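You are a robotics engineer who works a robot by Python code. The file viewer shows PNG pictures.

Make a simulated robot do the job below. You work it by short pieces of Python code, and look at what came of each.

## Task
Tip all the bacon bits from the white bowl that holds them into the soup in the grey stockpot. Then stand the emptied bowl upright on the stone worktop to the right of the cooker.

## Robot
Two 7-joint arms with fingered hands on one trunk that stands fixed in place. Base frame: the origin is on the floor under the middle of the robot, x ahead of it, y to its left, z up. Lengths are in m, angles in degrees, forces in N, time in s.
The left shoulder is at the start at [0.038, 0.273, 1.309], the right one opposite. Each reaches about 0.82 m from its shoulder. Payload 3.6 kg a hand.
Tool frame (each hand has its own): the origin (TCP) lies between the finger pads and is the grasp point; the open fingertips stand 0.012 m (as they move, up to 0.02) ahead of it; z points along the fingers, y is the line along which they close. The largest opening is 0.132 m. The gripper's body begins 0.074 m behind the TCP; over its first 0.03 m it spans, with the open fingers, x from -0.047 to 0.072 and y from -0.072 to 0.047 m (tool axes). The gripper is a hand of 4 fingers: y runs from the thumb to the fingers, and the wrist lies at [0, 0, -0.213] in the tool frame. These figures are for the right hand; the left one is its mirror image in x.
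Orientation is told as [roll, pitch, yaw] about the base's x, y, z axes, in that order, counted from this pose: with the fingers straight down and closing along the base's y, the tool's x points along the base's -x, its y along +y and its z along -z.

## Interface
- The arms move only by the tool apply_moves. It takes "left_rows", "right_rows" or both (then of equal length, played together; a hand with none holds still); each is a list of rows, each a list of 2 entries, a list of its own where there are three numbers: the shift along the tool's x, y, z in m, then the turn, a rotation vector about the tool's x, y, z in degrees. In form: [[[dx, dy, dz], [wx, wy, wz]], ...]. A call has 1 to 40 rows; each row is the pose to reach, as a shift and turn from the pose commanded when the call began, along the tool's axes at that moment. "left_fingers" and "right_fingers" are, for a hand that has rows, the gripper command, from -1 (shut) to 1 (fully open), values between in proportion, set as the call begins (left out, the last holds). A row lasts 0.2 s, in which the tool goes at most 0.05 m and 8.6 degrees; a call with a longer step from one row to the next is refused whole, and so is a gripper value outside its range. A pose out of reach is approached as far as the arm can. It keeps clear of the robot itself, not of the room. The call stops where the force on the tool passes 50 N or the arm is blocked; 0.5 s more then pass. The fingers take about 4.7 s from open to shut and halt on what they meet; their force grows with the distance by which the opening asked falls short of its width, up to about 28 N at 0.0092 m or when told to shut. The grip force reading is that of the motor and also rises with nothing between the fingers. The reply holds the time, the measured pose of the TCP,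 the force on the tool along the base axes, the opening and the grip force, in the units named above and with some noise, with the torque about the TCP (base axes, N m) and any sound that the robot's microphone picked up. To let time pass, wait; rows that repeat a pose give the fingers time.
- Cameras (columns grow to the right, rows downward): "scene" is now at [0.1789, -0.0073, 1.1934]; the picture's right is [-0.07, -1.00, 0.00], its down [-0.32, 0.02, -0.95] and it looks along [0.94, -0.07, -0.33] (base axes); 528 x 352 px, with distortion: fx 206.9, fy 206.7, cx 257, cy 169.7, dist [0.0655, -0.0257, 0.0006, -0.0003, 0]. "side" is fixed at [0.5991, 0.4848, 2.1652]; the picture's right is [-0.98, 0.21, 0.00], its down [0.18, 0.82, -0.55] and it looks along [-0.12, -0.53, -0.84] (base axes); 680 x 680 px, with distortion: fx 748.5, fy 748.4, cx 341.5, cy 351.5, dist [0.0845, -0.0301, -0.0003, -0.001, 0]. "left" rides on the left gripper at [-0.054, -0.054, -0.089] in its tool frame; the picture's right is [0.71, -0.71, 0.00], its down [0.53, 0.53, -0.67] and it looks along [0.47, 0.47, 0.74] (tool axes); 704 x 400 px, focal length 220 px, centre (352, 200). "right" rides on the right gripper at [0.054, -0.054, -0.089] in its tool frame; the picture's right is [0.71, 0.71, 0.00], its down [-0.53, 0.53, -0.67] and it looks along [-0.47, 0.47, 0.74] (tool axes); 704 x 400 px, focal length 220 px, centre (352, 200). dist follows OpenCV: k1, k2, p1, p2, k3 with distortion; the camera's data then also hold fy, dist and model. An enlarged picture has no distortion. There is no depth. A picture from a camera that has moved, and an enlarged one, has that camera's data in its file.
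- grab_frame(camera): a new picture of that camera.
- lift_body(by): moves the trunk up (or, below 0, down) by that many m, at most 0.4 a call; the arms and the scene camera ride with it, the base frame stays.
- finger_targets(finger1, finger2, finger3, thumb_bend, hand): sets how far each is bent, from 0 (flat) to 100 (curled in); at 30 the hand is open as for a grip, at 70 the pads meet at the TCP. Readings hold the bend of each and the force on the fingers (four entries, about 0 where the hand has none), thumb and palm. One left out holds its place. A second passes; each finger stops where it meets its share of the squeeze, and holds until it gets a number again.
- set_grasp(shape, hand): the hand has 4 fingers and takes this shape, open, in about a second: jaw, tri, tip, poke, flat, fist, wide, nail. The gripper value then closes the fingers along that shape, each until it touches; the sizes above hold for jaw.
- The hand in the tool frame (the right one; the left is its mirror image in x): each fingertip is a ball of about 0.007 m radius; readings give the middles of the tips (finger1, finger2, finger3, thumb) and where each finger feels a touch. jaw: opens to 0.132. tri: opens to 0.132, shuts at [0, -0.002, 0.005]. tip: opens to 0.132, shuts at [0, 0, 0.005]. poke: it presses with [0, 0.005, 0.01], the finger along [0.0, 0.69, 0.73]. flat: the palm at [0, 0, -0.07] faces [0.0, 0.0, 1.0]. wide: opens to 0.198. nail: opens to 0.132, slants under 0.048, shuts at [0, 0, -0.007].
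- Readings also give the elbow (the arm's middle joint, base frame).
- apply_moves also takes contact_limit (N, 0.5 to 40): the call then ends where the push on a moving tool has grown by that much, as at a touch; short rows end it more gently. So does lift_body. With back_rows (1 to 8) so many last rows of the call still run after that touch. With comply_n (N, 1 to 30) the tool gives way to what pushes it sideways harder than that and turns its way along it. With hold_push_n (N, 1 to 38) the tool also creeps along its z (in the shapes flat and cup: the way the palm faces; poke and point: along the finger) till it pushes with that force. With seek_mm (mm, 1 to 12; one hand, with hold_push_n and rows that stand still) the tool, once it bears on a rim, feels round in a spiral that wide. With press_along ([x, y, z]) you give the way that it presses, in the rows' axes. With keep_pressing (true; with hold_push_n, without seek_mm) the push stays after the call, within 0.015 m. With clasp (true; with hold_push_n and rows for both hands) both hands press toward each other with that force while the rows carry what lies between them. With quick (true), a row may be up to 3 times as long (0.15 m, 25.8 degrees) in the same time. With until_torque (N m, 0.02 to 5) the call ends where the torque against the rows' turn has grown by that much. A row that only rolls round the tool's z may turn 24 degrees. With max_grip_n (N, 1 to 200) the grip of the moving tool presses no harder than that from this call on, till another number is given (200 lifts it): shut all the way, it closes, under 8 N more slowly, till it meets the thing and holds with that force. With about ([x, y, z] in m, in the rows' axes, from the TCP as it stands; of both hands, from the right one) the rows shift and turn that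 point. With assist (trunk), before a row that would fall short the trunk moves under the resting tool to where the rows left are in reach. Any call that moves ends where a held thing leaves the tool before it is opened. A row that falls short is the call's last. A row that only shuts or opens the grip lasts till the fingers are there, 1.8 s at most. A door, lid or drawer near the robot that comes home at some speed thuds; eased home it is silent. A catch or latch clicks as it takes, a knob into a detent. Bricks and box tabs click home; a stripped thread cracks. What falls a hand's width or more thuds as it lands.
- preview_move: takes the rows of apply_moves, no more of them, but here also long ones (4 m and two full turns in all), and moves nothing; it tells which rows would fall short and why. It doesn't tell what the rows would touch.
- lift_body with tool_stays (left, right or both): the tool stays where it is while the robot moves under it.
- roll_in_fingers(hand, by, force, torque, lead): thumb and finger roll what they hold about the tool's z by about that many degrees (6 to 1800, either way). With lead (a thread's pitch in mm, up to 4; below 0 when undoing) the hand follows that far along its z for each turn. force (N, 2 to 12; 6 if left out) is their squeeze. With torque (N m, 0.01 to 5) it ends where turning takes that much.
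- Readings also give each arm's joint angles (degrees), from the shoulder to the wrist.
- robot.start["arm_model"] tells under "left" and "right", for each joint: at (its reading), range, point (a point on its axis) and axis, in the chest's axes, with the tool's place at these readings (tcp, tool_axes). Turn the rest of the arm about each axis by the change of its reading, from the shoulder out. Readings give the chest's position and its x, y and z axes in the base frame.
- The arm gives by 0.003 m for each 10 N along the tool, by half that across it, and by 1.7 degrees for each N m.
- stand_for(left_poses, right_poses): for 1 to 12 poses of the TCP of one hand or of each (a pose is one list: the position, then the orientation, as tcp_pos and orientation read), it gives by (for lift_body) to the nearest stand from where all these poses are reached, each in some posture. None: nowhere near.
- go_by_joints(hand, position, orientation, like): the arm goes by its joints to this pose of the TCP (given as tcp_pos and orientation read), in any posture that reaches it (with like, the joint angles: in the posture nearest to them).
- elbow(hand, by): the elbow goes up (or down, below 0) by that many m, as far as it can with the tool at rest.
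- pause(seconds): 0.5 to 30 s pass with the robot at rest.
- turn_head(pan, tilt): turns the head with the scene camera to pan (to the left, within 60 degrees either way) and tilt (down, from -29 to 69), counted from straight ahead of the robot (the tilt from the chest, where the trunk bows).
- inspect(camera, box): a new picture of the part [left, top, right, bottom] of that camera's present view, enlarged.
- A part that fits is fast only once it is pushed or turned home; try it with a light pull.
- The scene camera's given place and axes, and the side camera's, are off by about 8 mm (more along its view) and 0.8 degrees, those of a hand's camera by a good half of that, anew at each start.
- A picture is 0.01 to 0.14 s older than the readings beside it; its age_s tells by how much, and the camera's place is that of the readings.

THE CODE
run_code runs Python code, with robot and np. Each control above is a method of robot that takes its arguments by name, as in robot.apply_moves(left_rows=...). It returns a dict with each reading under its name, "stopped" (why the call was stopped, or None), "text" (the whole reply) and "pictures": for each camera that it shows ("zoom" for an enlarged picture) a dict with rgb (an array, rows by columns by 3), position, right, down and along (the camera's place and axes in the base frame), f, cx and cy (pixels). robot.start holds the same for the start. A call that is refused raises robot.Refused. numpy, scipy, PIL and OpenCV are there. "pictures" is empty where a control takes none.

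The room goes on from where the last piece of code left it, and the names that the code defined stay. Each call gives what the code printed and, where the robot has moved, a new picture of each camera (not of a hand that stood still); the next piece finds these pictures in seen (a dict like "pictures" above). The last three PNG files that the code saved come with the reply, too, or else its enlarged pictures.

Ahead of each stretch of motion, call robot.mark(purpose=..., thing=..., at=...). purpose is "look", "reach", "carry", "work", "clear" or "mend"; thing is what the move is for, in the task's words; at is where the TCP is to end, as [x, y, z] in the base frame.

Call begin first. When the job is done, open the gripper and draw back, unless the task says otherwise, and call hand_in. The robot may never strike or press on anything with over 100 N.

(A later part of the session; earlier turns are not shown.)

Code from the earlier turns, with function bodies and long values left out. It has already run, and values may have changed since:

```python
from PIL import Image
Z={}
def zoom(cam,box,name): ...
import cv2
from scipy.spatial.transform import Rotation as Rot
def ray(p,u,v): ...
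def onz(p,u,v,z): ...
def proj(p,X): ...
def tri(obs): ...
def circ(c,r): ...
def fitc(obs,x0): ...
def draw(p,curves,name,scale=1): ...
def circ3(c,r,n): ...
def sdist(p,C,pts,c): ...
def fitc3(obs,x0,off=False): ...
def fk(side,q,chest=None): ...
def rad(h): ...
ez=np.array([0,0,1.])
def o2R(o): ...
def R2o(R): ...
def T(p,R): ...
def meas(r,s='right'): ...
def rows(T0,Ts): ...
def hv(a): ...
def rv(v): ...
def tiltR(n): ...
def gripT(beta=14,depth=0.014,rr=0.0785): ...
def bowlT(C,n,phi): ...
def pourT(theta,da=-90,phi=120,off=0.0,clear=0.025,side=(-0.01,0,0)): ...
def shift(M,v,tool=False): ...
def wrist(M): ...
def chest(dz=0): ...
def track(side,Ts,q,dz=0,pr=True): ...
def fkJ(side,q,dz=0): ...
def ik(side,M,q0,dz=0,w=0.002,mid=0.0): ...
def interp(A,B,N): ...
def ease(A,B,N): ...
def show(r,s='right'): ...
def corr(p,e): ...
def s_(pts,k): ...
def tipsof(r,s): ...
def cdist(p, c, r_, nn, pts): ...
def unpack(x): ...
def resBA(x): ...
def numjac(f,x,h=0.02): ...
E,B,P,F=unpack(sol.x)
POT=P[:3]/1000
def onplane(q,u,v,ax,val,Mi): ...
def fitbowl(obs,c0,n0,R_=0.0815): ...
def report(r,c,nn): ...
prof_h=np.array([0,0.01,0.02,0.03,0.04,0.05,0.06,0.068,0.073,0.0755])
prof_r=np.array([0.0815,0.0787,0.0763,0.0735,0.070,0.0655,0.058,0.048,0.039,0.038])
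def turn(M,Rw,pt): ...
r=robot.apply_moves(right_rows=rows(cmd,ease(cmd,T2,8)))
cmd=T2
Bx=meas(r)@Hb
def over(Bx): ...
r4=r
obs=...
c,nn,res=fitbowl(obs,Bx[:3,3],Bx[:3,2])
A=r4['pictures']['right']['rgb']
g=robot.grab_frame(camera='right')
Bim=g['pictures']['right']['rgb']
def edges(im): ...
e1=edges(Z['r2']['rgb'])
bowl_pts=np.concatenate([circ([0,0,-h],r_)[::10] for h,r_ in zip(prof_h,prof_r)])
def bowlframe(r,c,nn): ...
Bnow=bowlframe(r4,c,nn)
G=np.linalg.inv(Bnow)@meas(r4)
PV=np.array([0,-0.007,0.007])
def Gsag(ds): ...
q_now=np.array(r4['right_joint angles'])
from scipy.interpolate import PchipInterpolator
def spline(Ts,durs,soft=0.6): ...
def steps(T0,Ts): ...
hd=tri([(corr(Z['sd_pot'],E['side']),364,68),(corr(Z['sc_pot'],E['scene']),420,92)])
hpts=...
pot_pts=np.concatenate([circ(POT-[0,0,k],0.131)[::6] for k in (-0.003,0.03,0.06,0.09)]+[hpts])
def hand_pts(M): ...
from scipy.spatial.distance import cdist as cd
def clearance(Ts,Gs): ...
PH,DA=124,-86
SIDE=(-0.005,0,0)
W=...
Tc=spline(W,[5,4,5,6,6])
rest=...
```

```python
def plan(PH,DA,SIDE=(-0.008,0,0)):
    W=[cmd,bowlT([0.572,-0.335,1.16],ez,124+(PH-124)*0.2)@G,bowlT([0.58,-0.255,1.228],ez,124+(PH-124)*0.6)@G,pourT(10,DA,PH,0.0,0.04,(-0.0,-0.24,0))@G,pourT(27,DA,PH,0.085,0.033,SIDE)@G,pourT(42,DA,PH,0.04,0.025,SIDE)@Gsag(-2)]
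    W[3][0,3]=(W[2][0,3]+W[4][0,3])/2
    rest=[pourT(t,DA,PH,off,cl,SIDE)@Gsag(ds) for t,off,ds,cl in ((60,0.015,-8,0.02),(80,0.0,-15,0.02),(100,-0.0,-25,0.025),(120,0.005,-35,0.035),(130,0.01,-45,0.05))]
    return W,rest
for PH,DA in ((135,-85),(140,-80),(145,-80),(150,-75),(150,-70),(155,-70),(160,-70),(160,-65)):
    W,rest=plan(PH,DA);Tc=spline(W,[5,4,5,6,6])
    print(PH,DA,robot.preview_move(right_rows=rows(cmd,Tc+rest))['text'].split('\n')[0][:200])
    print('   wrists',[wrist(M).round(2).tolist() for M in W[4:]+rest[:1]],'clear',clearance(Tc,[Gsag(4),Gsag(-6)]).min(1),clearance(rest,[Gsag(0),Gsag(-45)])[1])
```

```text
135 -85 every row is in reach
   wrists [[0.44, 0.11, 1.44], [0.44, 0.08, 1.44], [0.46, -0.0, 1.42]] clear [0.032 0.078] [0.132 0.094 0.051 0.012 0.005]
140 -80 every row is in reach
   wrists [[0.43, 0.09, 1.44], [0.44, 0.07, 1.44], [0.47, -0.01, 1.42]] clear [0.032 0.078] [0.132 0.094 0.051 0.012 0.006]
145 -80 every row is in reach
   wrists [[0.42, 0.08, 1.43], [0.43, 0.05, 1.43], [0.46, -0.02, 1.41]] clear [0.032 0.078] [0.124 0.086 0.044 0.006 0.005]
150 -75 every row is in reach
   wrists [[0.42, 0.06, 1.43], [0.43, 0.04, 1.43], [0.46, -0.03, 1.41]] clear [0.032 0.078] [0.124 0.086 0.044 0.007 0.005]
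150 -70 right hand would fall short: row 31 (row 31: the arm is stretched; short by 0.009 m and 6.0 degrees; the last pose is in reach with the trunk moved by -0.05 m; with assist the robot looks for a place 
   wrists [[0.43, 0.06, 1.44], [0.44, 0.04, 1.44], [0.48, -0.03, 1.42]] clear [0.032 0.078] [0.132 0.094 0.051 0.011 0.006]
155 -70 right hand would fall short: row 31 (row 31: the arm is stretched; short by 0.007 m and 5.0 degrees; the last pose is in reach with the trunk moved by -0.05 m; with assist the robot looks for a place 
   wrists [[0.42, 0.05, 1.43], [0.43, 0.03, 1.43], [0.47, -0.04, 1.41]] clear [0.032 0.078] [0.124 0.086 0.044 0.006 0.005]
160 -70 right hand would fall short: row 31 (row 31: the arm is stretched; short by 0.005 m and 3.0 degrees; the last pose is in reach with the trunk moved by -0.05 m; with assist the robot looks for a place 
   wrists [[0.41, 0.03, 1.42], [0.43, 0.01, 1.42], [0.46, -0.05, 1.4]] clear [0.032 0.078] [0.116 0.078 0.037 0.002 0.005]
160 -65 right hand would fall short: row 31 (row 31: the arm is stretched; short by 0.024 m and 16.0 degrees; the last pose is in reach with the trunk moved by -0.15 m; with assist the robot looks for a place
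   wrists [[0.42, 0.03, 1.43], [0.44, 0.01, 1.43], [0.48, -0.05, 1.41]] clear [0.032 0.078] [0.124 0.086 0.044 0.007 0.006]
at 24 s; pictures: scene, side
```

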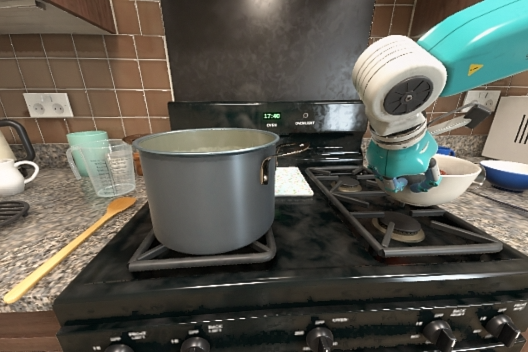

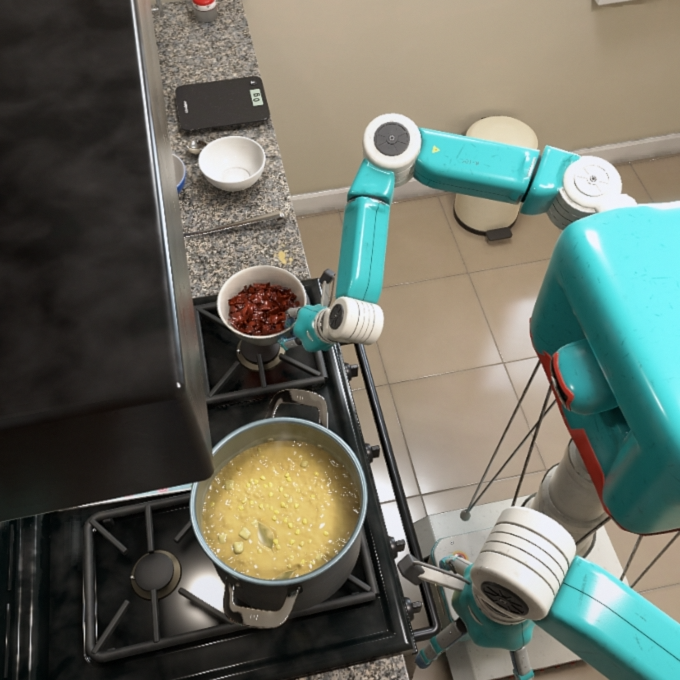

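```python
PH,DA=140,-80
W,rest=plan(PH,DA);Tc=spline(W,[5,4,5,7,6]);print(steps(cmd,Tc))
robot.mark(purpose='carry',thing='white bowl with the bacon bits',at=Tc[-1][:3,3].tolist())
r=robot.apply_moves(right_rows=rows(cmd,Tc));show(r);cmd=Tc[-1]
print([l for l in r['text'].split('\n') if not l.startswith(('left','right_'))])
print(np.linalg.inv(cmd)@meas(r))
Bx=meas(r)@np.linalg.inv(G)
zoom('scene',[110,30,330,200],'sc2');zoom('side',[170,360,410,600],'sd2');zoom('right',[0,0,460,260],'r2')
over(Bx)
```

```text
(np.float64(0.03286957202906951), np.float64(3.0934185678719794))
stopped: None t 29.7
   right_tcp_pos [0.5256, 0.1211, 1.2521]
   right_orientation [-2.9, -27.7, 40.7]
   right_ft_force [0.2, -0.8, -5.3]
   right_ft_torque [0.1, 0.25, 0.02]
   right_grip_width 0.0063
   right_finger_force 32.0
   right_shape fingers
   right_bend [63.0, 75.0, 61.0, 69.0]
   right_finger forces [9.2, 17.5, 5.8, 0.1, 31.6, 0.0]
   right_fingertips [[0.0169, 0.0001, 0.0068], [-0.0004, -0.0027, 0.0004], [-0.0184, -0.0004, 0.0081], [-0.0003, -0.0122, 0.0076]]
   right_touch [[0.0172, -0.0037, 0.0148], [0.003, -0.0047, 0.0056], [-0.0189, -0.0044, 0.0153], [-0.0005, -0.0092, 0.0057]]
   right_joint angles [105.8, 12.1, -64.0, 61.8, -98.7, 80.4, 122.9]
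   right_elbow [0.3326, -0.1963, 1.3783]
   right joints allow a turn about the tool's z of [50.0, -290.0]
   chest position [0.0027, -0.0, 1.2781]
['time_s: 29.7', "right joints allow a turn about the tool's z of: [50.0, -290.0]", 'trunk travel left (down, up): [-0.555, 0.121]', 'chest position: [0.0027, -0.0, 1.2781]', 'chest axes: [[1.0, 0.0, -0.0052], [0.0, 1.0, 0.0], [0.0052, 0.0, 1.0]]', 'head pan, tilt: [-4.0, 18.9]']
[[ 1.      0.0006  0.0007 -0.0002]
 [-0.0006  1.      0.0049  0.0001]
 [-0.0007 -0.0049  1.      0.0007]
 [ 0.      0.      0.      1.    ]]
at 32 s; pictures: scene, right, side, a.png, b.png, c.png
```

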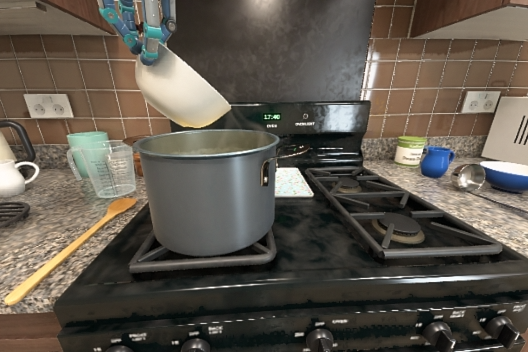

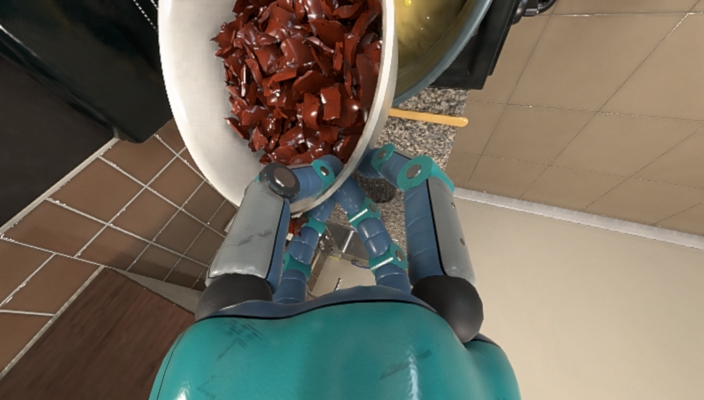

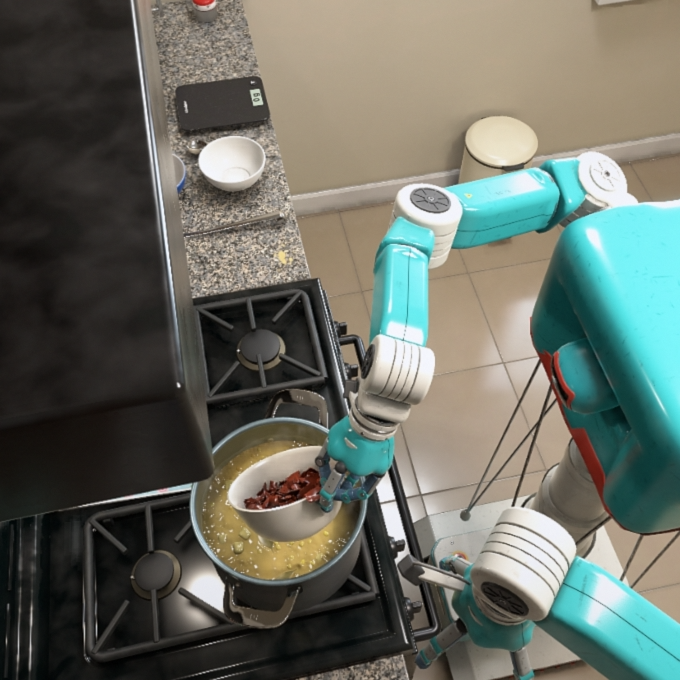

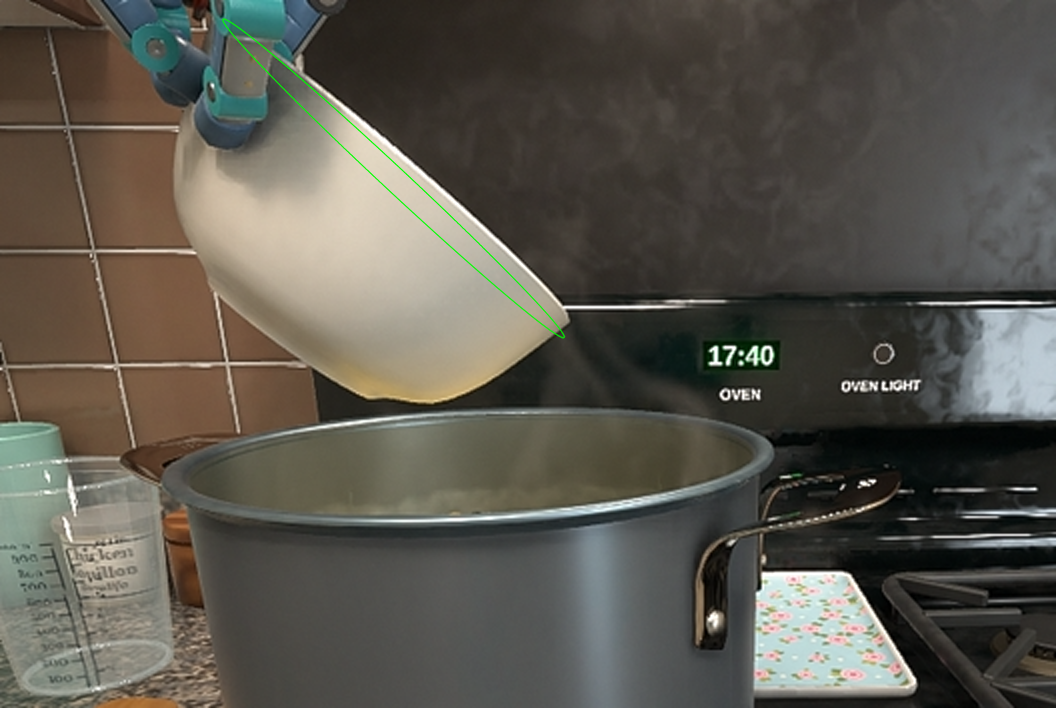

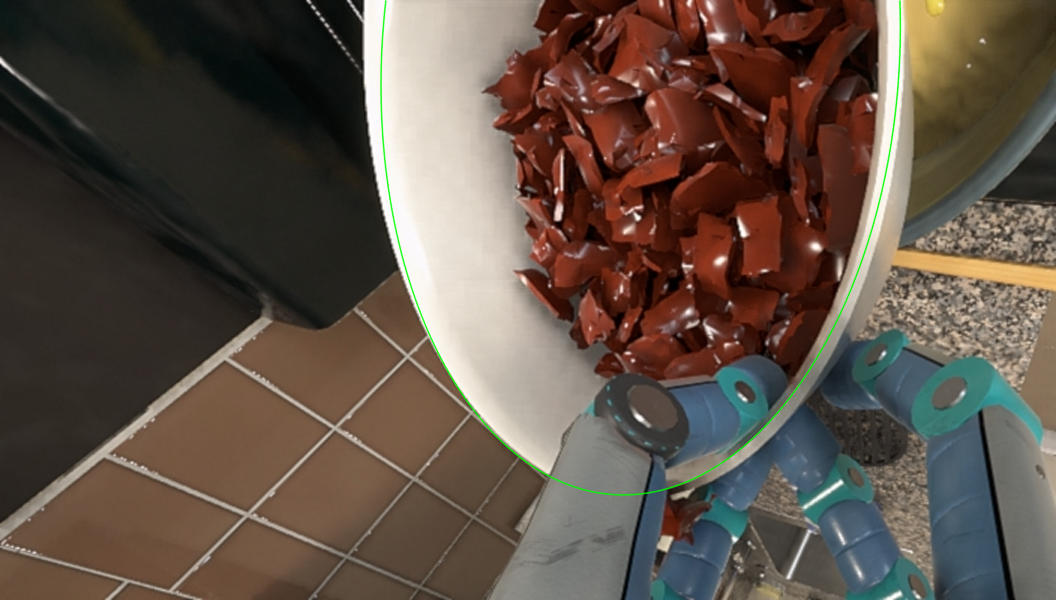

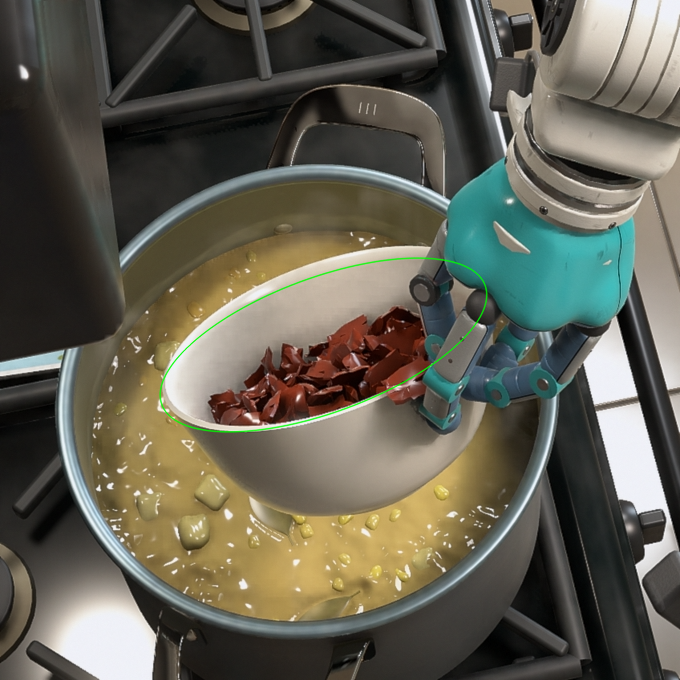

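```python
r5=r
zoom('side',[270,460,380,540],'sd3');zoom('right',[240,170,380,270],'r3');zoom('scene',[90,0,200,80],'sc3')
for k,nm in (('sd3','a.png'),('r3','b.png'),('sc3','c.png')):
    Image.fromarray(cv2.resize(Z[k]['rgb'],None,fx=1.5,fy=1.5,interpolation=cv2.INTER_CUBIC)).save(nm)
```

```text
at 35 s; pictures: a.png, b.png, c.png
```

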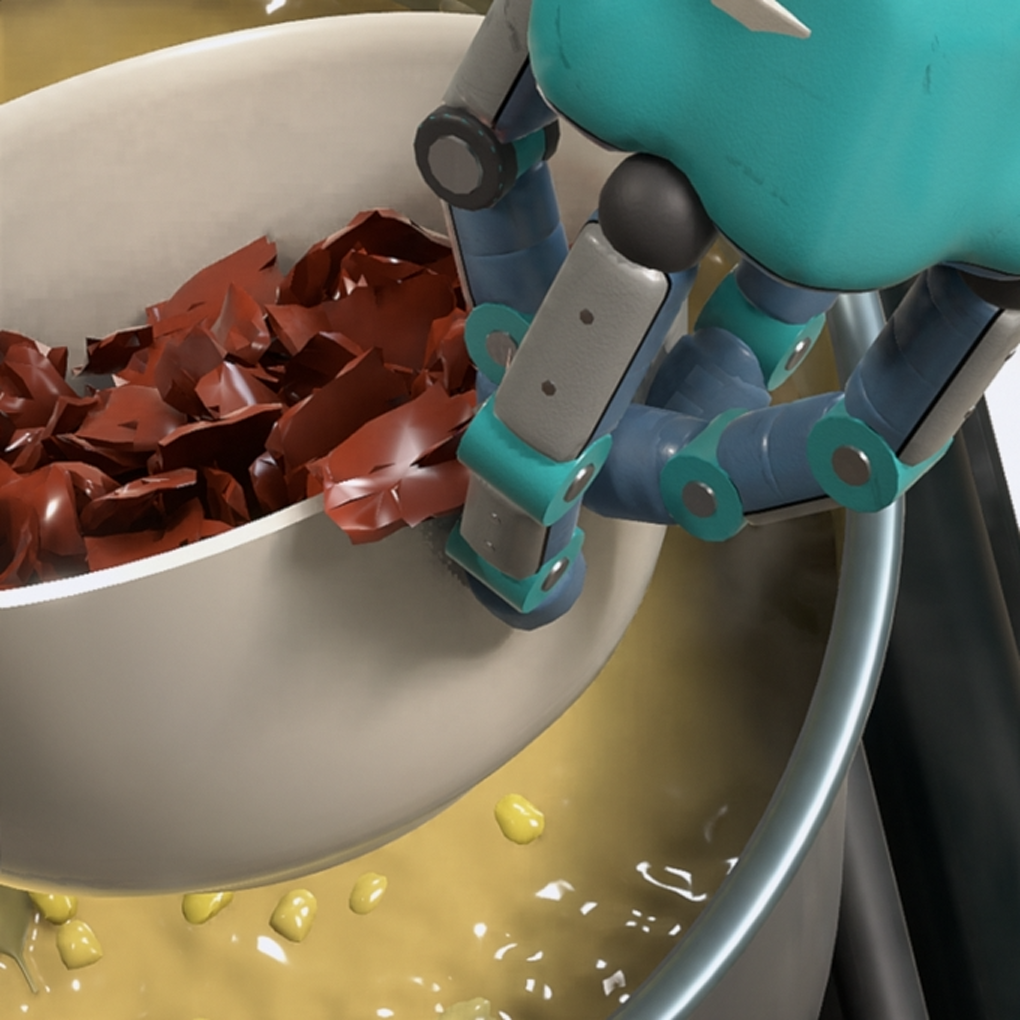

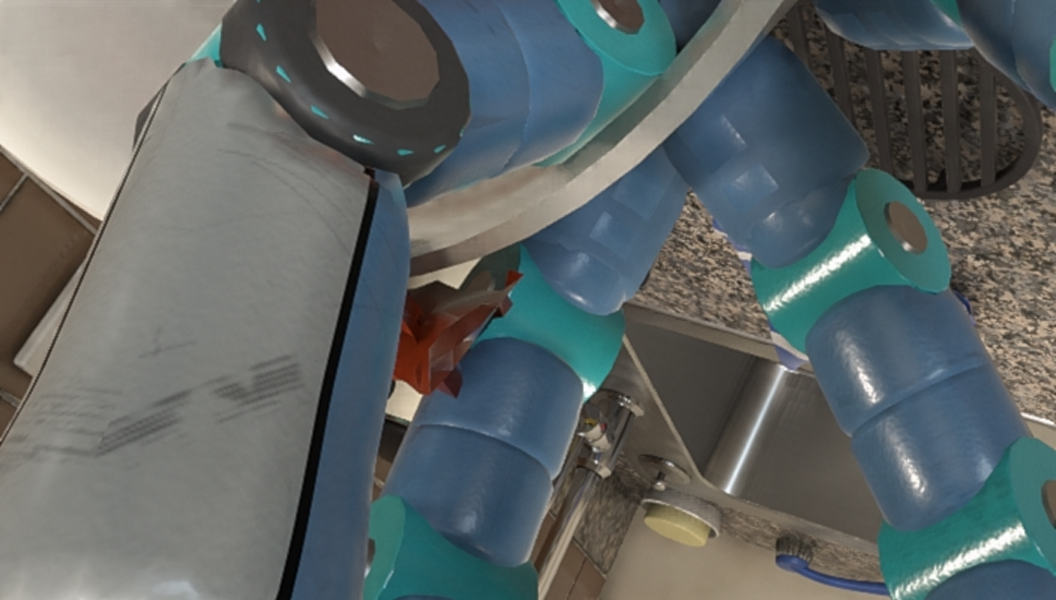

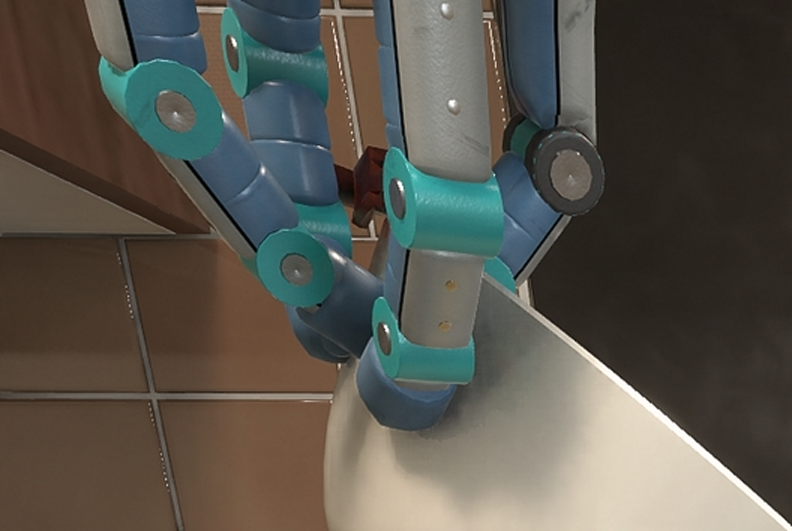

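```python
zoom('side',[180,240,400,460],'t1');zoom('side',[60,420,460,680],'t2');zoom('scene',[250,140,528,330],'t3')
for k,nm in (('t1','a.png'),('t2','b.png'),('t3','c.png')):
    Image.fromarray(cv2.resize((255*(Z[k]['rgb']/255.)**0.7).astype(np.uint8),None,fx=1.5,fy=1.5,interpolation=cv2.INTER_CUBIC)).save(nm)
```

```text
at 35 s; pictures: a.png, b.png, c.png
```

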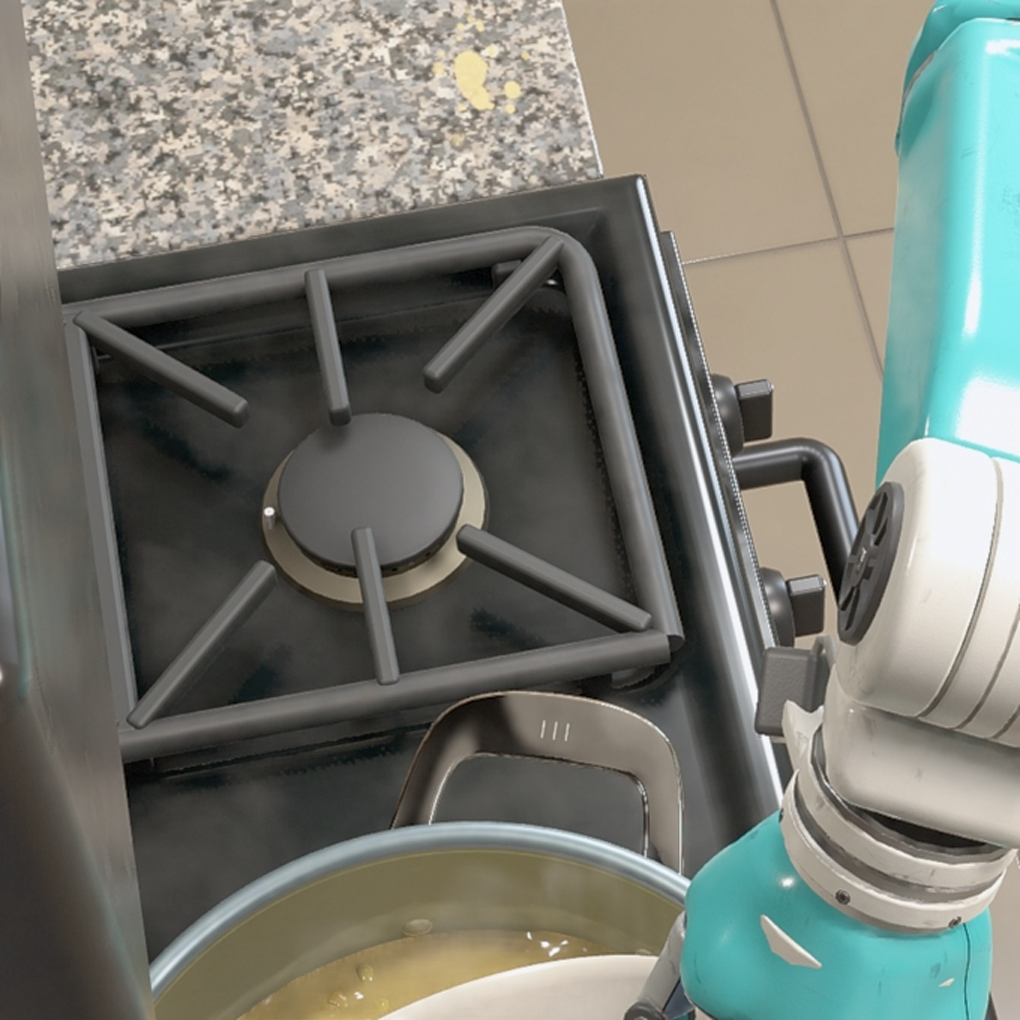

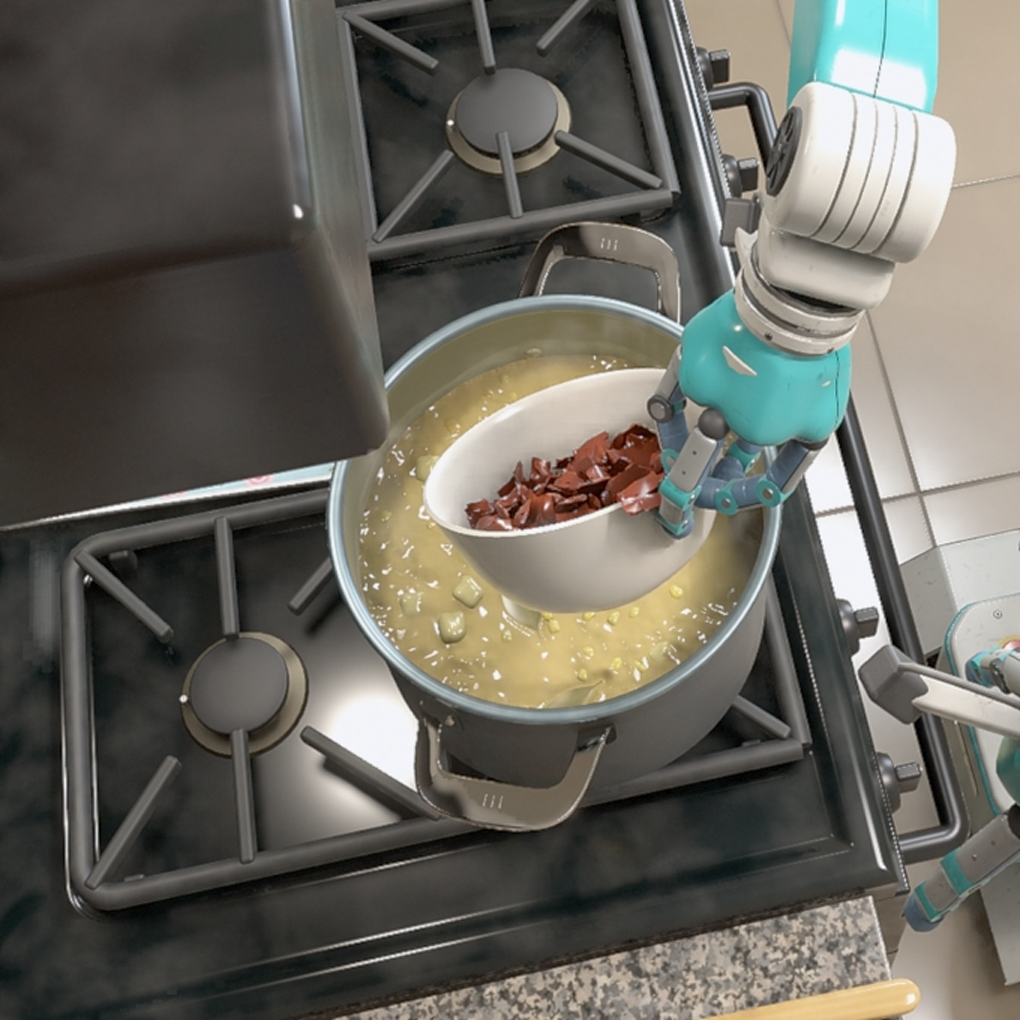

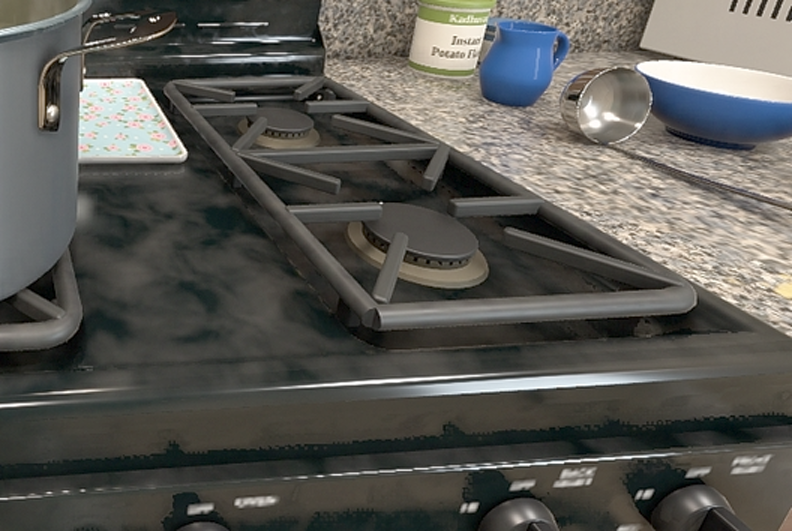

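```python
obs=[('right',Z['r2'],s_([(365,5),(366,100),(380,200),(406,295),(447,380),(490,438),(535,472),(700,472),(752,435),(815,345),(860,250),(889,150),(899,60),(900,5)],1.5),1),
('side',Z['sd2'],[(159,402),(175,350),(230,300),(300,264),(370,248),(420,246),(185,427),(240,430),(310,418),(370,399)],0.5),
('scene',Z['sc2'],s_([(300,68),(400,150),(500,240),(569,318)],2),0.5)]
c,nn,res=fitbowl(obs,Bx[:3,3],Bx[:3,2]);print(res);report(r5,c,nn)
def lip(c,nn):
    X=circ3(c,0.0815,nn);return X[X[:,2].argmin()]
print('lip rel pot',lip(c,nn)-POT,'azimuth',np.degrees(np.arctan2(nn[1],nn[0])))
print('stray',tri([(corr(Z['sd3'],E['side']),410/1.5,490/1.5),(corr(Z['sc3'],E['scene']),370/1.5,185/1.5)]))
G5=np.linalg.inv(bowlframe(r5,c,nn))@meas(r5)
def Gs(Gb,ds): Rr=rv([ds,0,0]);return Gb@T(PV-Rr@PV,Rr)
SIDE=(-0.004,0,0)
W=[cmd,pourT(60,-80,137,0.015,0.02,SIDE)@Gs(G5,-3),pourT(85,-85,128,-0.005,0.018,SIDE)@Gs(G5,-10)]
Tc=spline(W,[8,12]);print(steps(cmd,Tc));print(clearance(Tc,[Gs(G5,2),Gs(G5,-25)]))
for M in W[1:]:
    for ds in (0,-10,-25):
        Bm=M@np.linalg.inv(Gs(G5,ds));print(ds,lip(Bm[:3,3],Bm[:3,2])-POT,np.degrees(np.arccos(Bm[2,2])).round())
print(robot.preview_move(right_rows=rows(cmd,Tc))['text'])
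```

```text
[-0.3 -0.2 -0.2  0.2  0.4  0.9  0.4 -0.8 -0.4 -0.8  0.1  0.8  0.9  0.9  0.8 -0.2  0.5  1.2  0.6  0.2  1.5  0.5  0.3  0.7  0.3  0.  -0.2  0.3]
C [0.5877 0.0707 1.2259] n [ 0.1488 -0.6506  0.7447] tilt 41.9 in tool: C [-0.0004 -0.0772  0.0338] n [-0.0704 -0.6302 -0.7733] sag 25.7
   f1 depth 0.0291 r 0.0784 wall r 0.0738
   f2 depth 0.0211 r 0.0788 wall r 0.076
   f3 depth 0.0273 r 0.0783 wall r 0.0743
   th depth 0.0207 r 0.0669 wall r 0.0761
lip rel pot [ 0.0023 -0.0399  0.0538] azimuth -77.11900939602972
stray (array([0.5563, 0.1316, 1.284 ]), [0.0013, 0.0013])
(np.float64(0.00481049409474212), np.float64(2.8520848998765143))
[[0.066 0.065 0.063 0.062 0.06  0.058 0.056 0.055 0.053 0.051 0.05  0.049 0.05  0.051 0.051 0.052 0.053 0.054 0.055 0.056]
 [0.13  0.131 0.131 0.132 0.132 0.133 0.133 0.134 0.135 0.134 0.13  0.126 0.123 0.119 0.115 0.111 0.108 0.104 0.102 0.1  ]]
0 [ 0.0001 -0.0088  0.027 ] 62.0
-10 [-0.0057 -0.0285  0.0415] 55.0
-25 [-0.0249 -0.051   0.0663] 44.0
0 [-0.0048  0.0291  0.0147] 93.0
-10 [-0.0047  0.0049  0.018 ] 85.0
-25 [-0.0112 -0.0297  0.0292] 73.0
every row is in reach
right fingertips at the last pose, as now bent (base frame): [[0.534, 0.09, 1.27], [0.548, 0.085, 1.281], [0.565, 0.094, 1.29], [0.555, 0.086, 1.271]]
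at 35 s; pictures: scene, side
```

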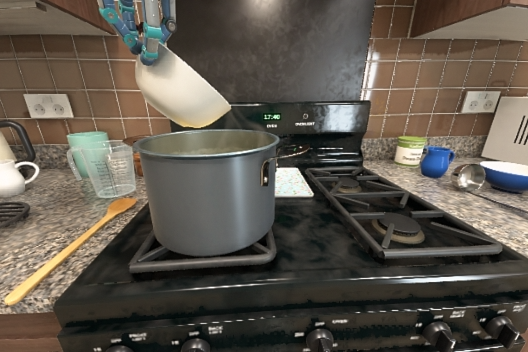

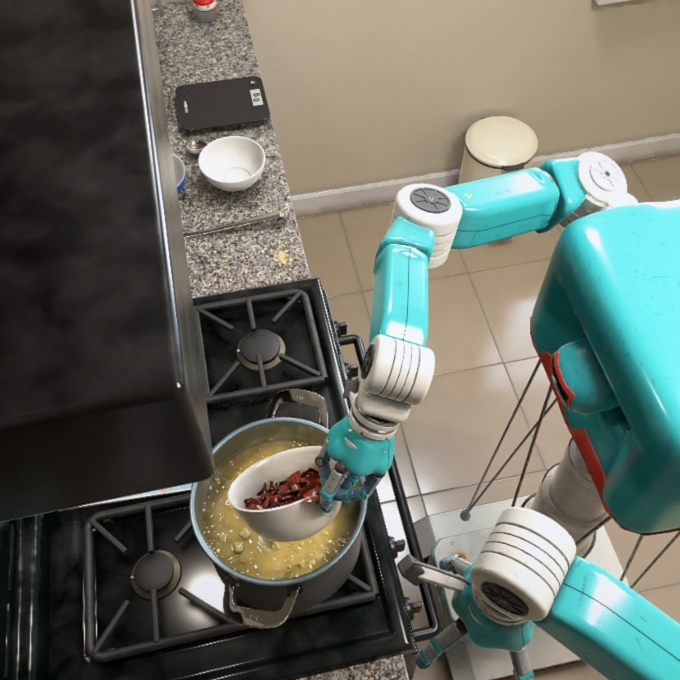

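```python
robot.mark(purpose='work',thing='bacon bits into the soup in the grey stockpot',at=Tc[-1][:3,3].tolist())
r=robot.apply_moves(right_rows=rows(cmd,Tc));show(r);cmd=Tc[-1]
print([l for l in r['text'].split('\n') if not l.startswith(('left','right_'))])
Bx=meas(r)@np.linalg.inv(Gs(G5,-10))
zoom('scene',[110,10,350,200],'sc2');zoom('side',[170,360,410,600],'sd2');zoom('right',[0,0,460,260],'r2')
over(Bx)
```

```text
stopped: None t 40.4
   right_tcp_pos [0.5473, 0.0866, 1.2831]
   right_orientation [57.3, -34.3, 3.7]
   right_ft_force [-0.3, -0.3, -5.2]
   right_ft_torque [-0.04, 0.19, -0.03]
   right_grip_width 0.0041
   right_finger_force 31.0
   right_shape fingers
   right_bend [65.0, 75.0, 69.0, 69.0]
   right_finger forces [5.5, 25.7, 0.0, 0.1, 30.0, 0.1]
   right_fingertips [[0.0148, 0.0007, 0.0053], [-0.0004, -0.0027, 0.0004], [-0.0097, -0.0001, 0.0045], [-0.0003, -0.0122, 0.0076]]
   right_touch [[0.0136, -0.0036, 0.0118], [0.001, -0.005, 0.0025], None, [-0.0005, -0.0096, 0.0061]]
   right_joint angles [78.9, 27.2, -44.7, 81.3, -91.2, 51.7, 129.4]
   right_elbow [0.3492, -0.3238, 1.266]
   right joints allow a turn about the tool's z of [40.0, -300.0]
   chest position [0.0026, 0.0002, 1.2781]
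['time_s: 40.4', "right joints allow a turn about the tool's z of: [40.0, -300.0]", 'trunk travel left (down, up): [-0.555, 0.121]', 'chest position: [0.0026, 0.0002, 1.2781]', 'chest axes: [[1.0, 0.0, -0.0051], [0.0, 1.0, -0.0002], [0.0051, 0.0002, 1.0]]', 'head pan, tilt: [-4.0, 18.9]']
at 41 s; pictures: scene, right, side, a.png, b.png, c.png
```

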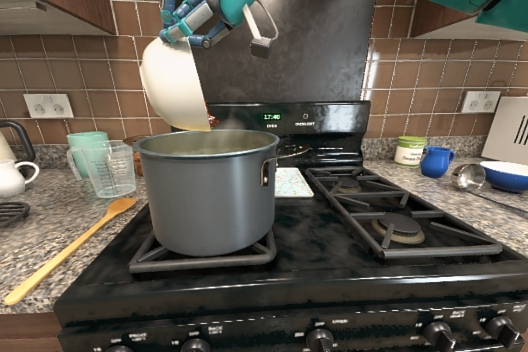

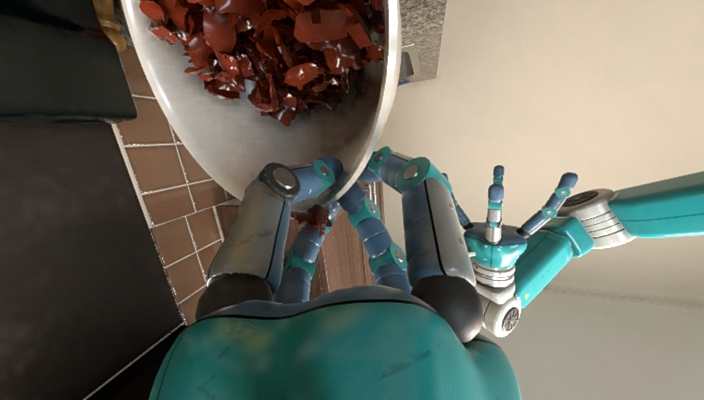

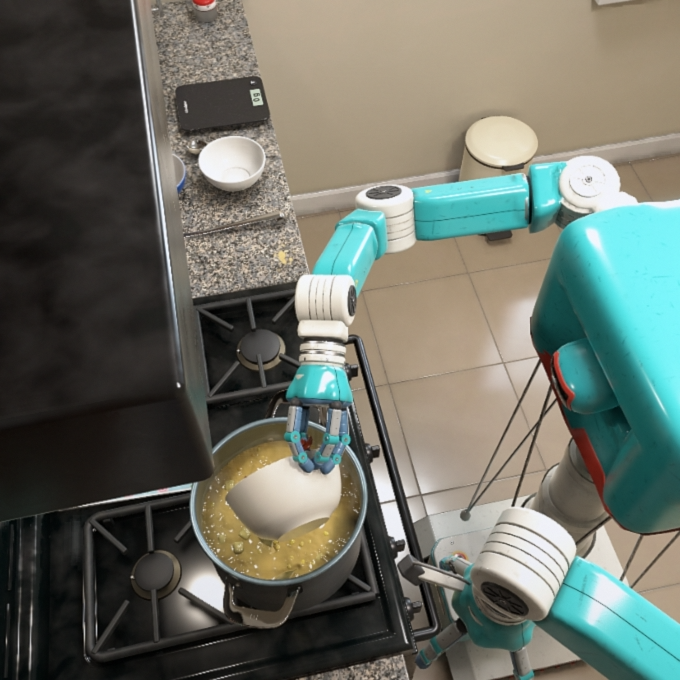

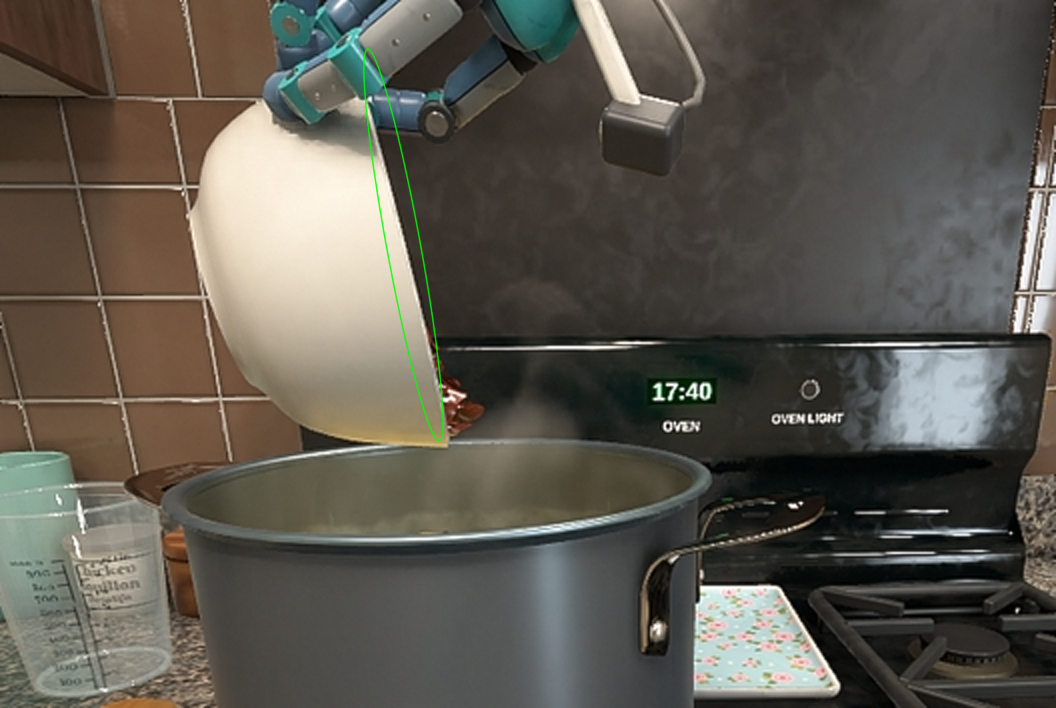

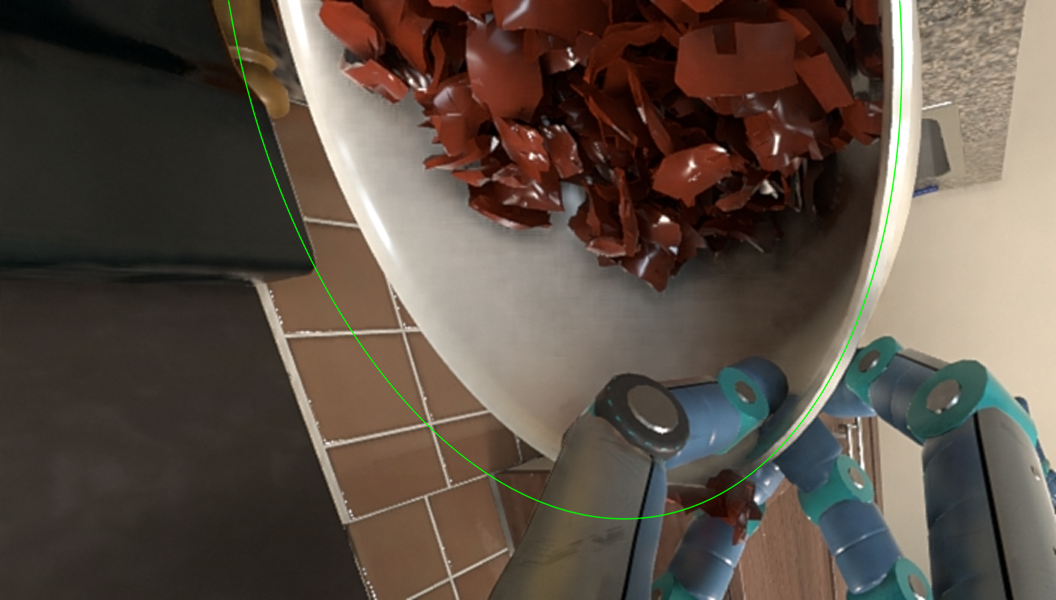

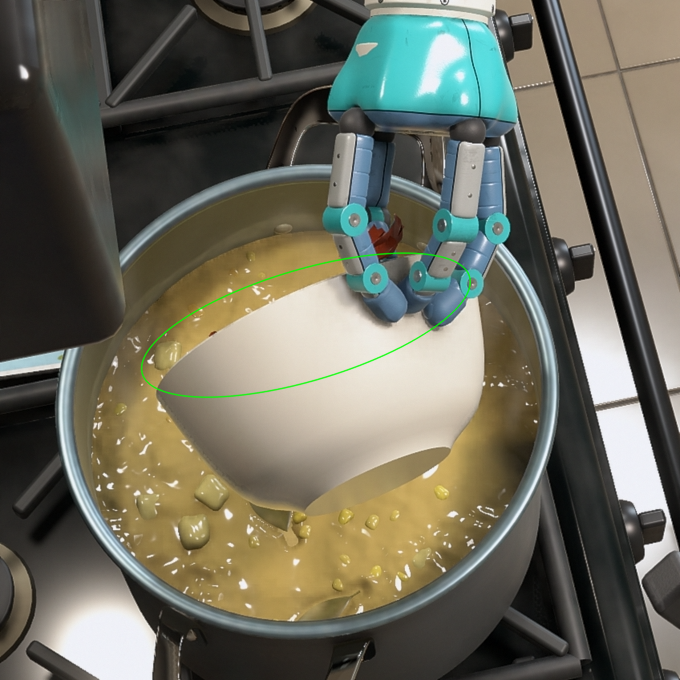

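```python
r6=r
obs=[('right',Z['r2'],s_([(277,5),(303,100),(346,200),(398,295),(460,380),(525,440),(550,457),(745,472),(795,425),(835,355),(875,250),(895,150),(899,60),(895,5)],1.5),1),
('side',Z['sd2'],[(158,392),(180,360),(240,320),(310,287),(400,256)],0.5),
('scene',Z['sc2'],s_([(372,110),(397,210),(425,315),(447,440)],2),0.5)]
c,nn,res=fitbowl(obs,Bx[:3,3],Bx[:3,2]);print(res);report(r6,c,nn)
print('lip rel pot',lip(c,nn)-POT,'azimuth',np.degrees(np.arctan2(nn[1],nn[0])))
B6=bowlframe(r6,c,nn);G6=np.linalg.inv(B6)@meas(r6);print('grip dir',B6[:3,1])
print('turn of bowl in tool',Rot.from_matrix(G6[:3,:3].T@G5[:3,:3]).as_rotvec(degrees=True))
zoom('side',[260,410,370,520],'sd3');zoom('right',[240,140,420,270],'r3')
for k,nm in (('sd3','a.png'),('r3','b.png')):
    Image.fromarray(cv2.resize((255*(Z[k]['rgb']/255.)**0.75).astype(np.uint8),None,fx=1.5,fy=1.5,interpolation=cv2.INTER_CUBIC)).save(nm)
draw(corr(Z['sd2'],E['side']),[circ3(c,0.0815,nn),circ3(c-0.0755*nn,0.038,nn)],'c.png',1.5)
```

```text
[-0.4  0.5  0.1 -0.   0.1 -0.3 -0.4  0.6  0.1 -0.6 -0.1  0.3  0.  -0.4  0.6 -0.3 -0.3 -0.1 -0.4  0.   0.4  0.  -0.1]
C [0.5914 0.0656 1.2145] n [ 0.2163 -0.962   0.1669] tilt 80.4 in tool: C [ 0.0034 -0.0808  0.0236] n [-0.2211 -0.4831 -0.8472] sag 16.2
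   f1 depth 0.0264 r 0.08 wall r 0.0745
   f2 depth 0.0172 r 0.0797 wall r 0.077
   f3 depth 0.0199 r 0.0815 wall r 0.0763
   th depth 0.0188 r 0.0679 wall r 0.0766
lip rel pot [-0.0043  0.001   0.0165] azimuth -77.32614308477076
grip dir [-0.4759  0.0453  0.8783]
turn of bowl in tool [10.2023 10.0479 -0.7998]
at 41 s; pictures: a.png, b.png, c.png
```

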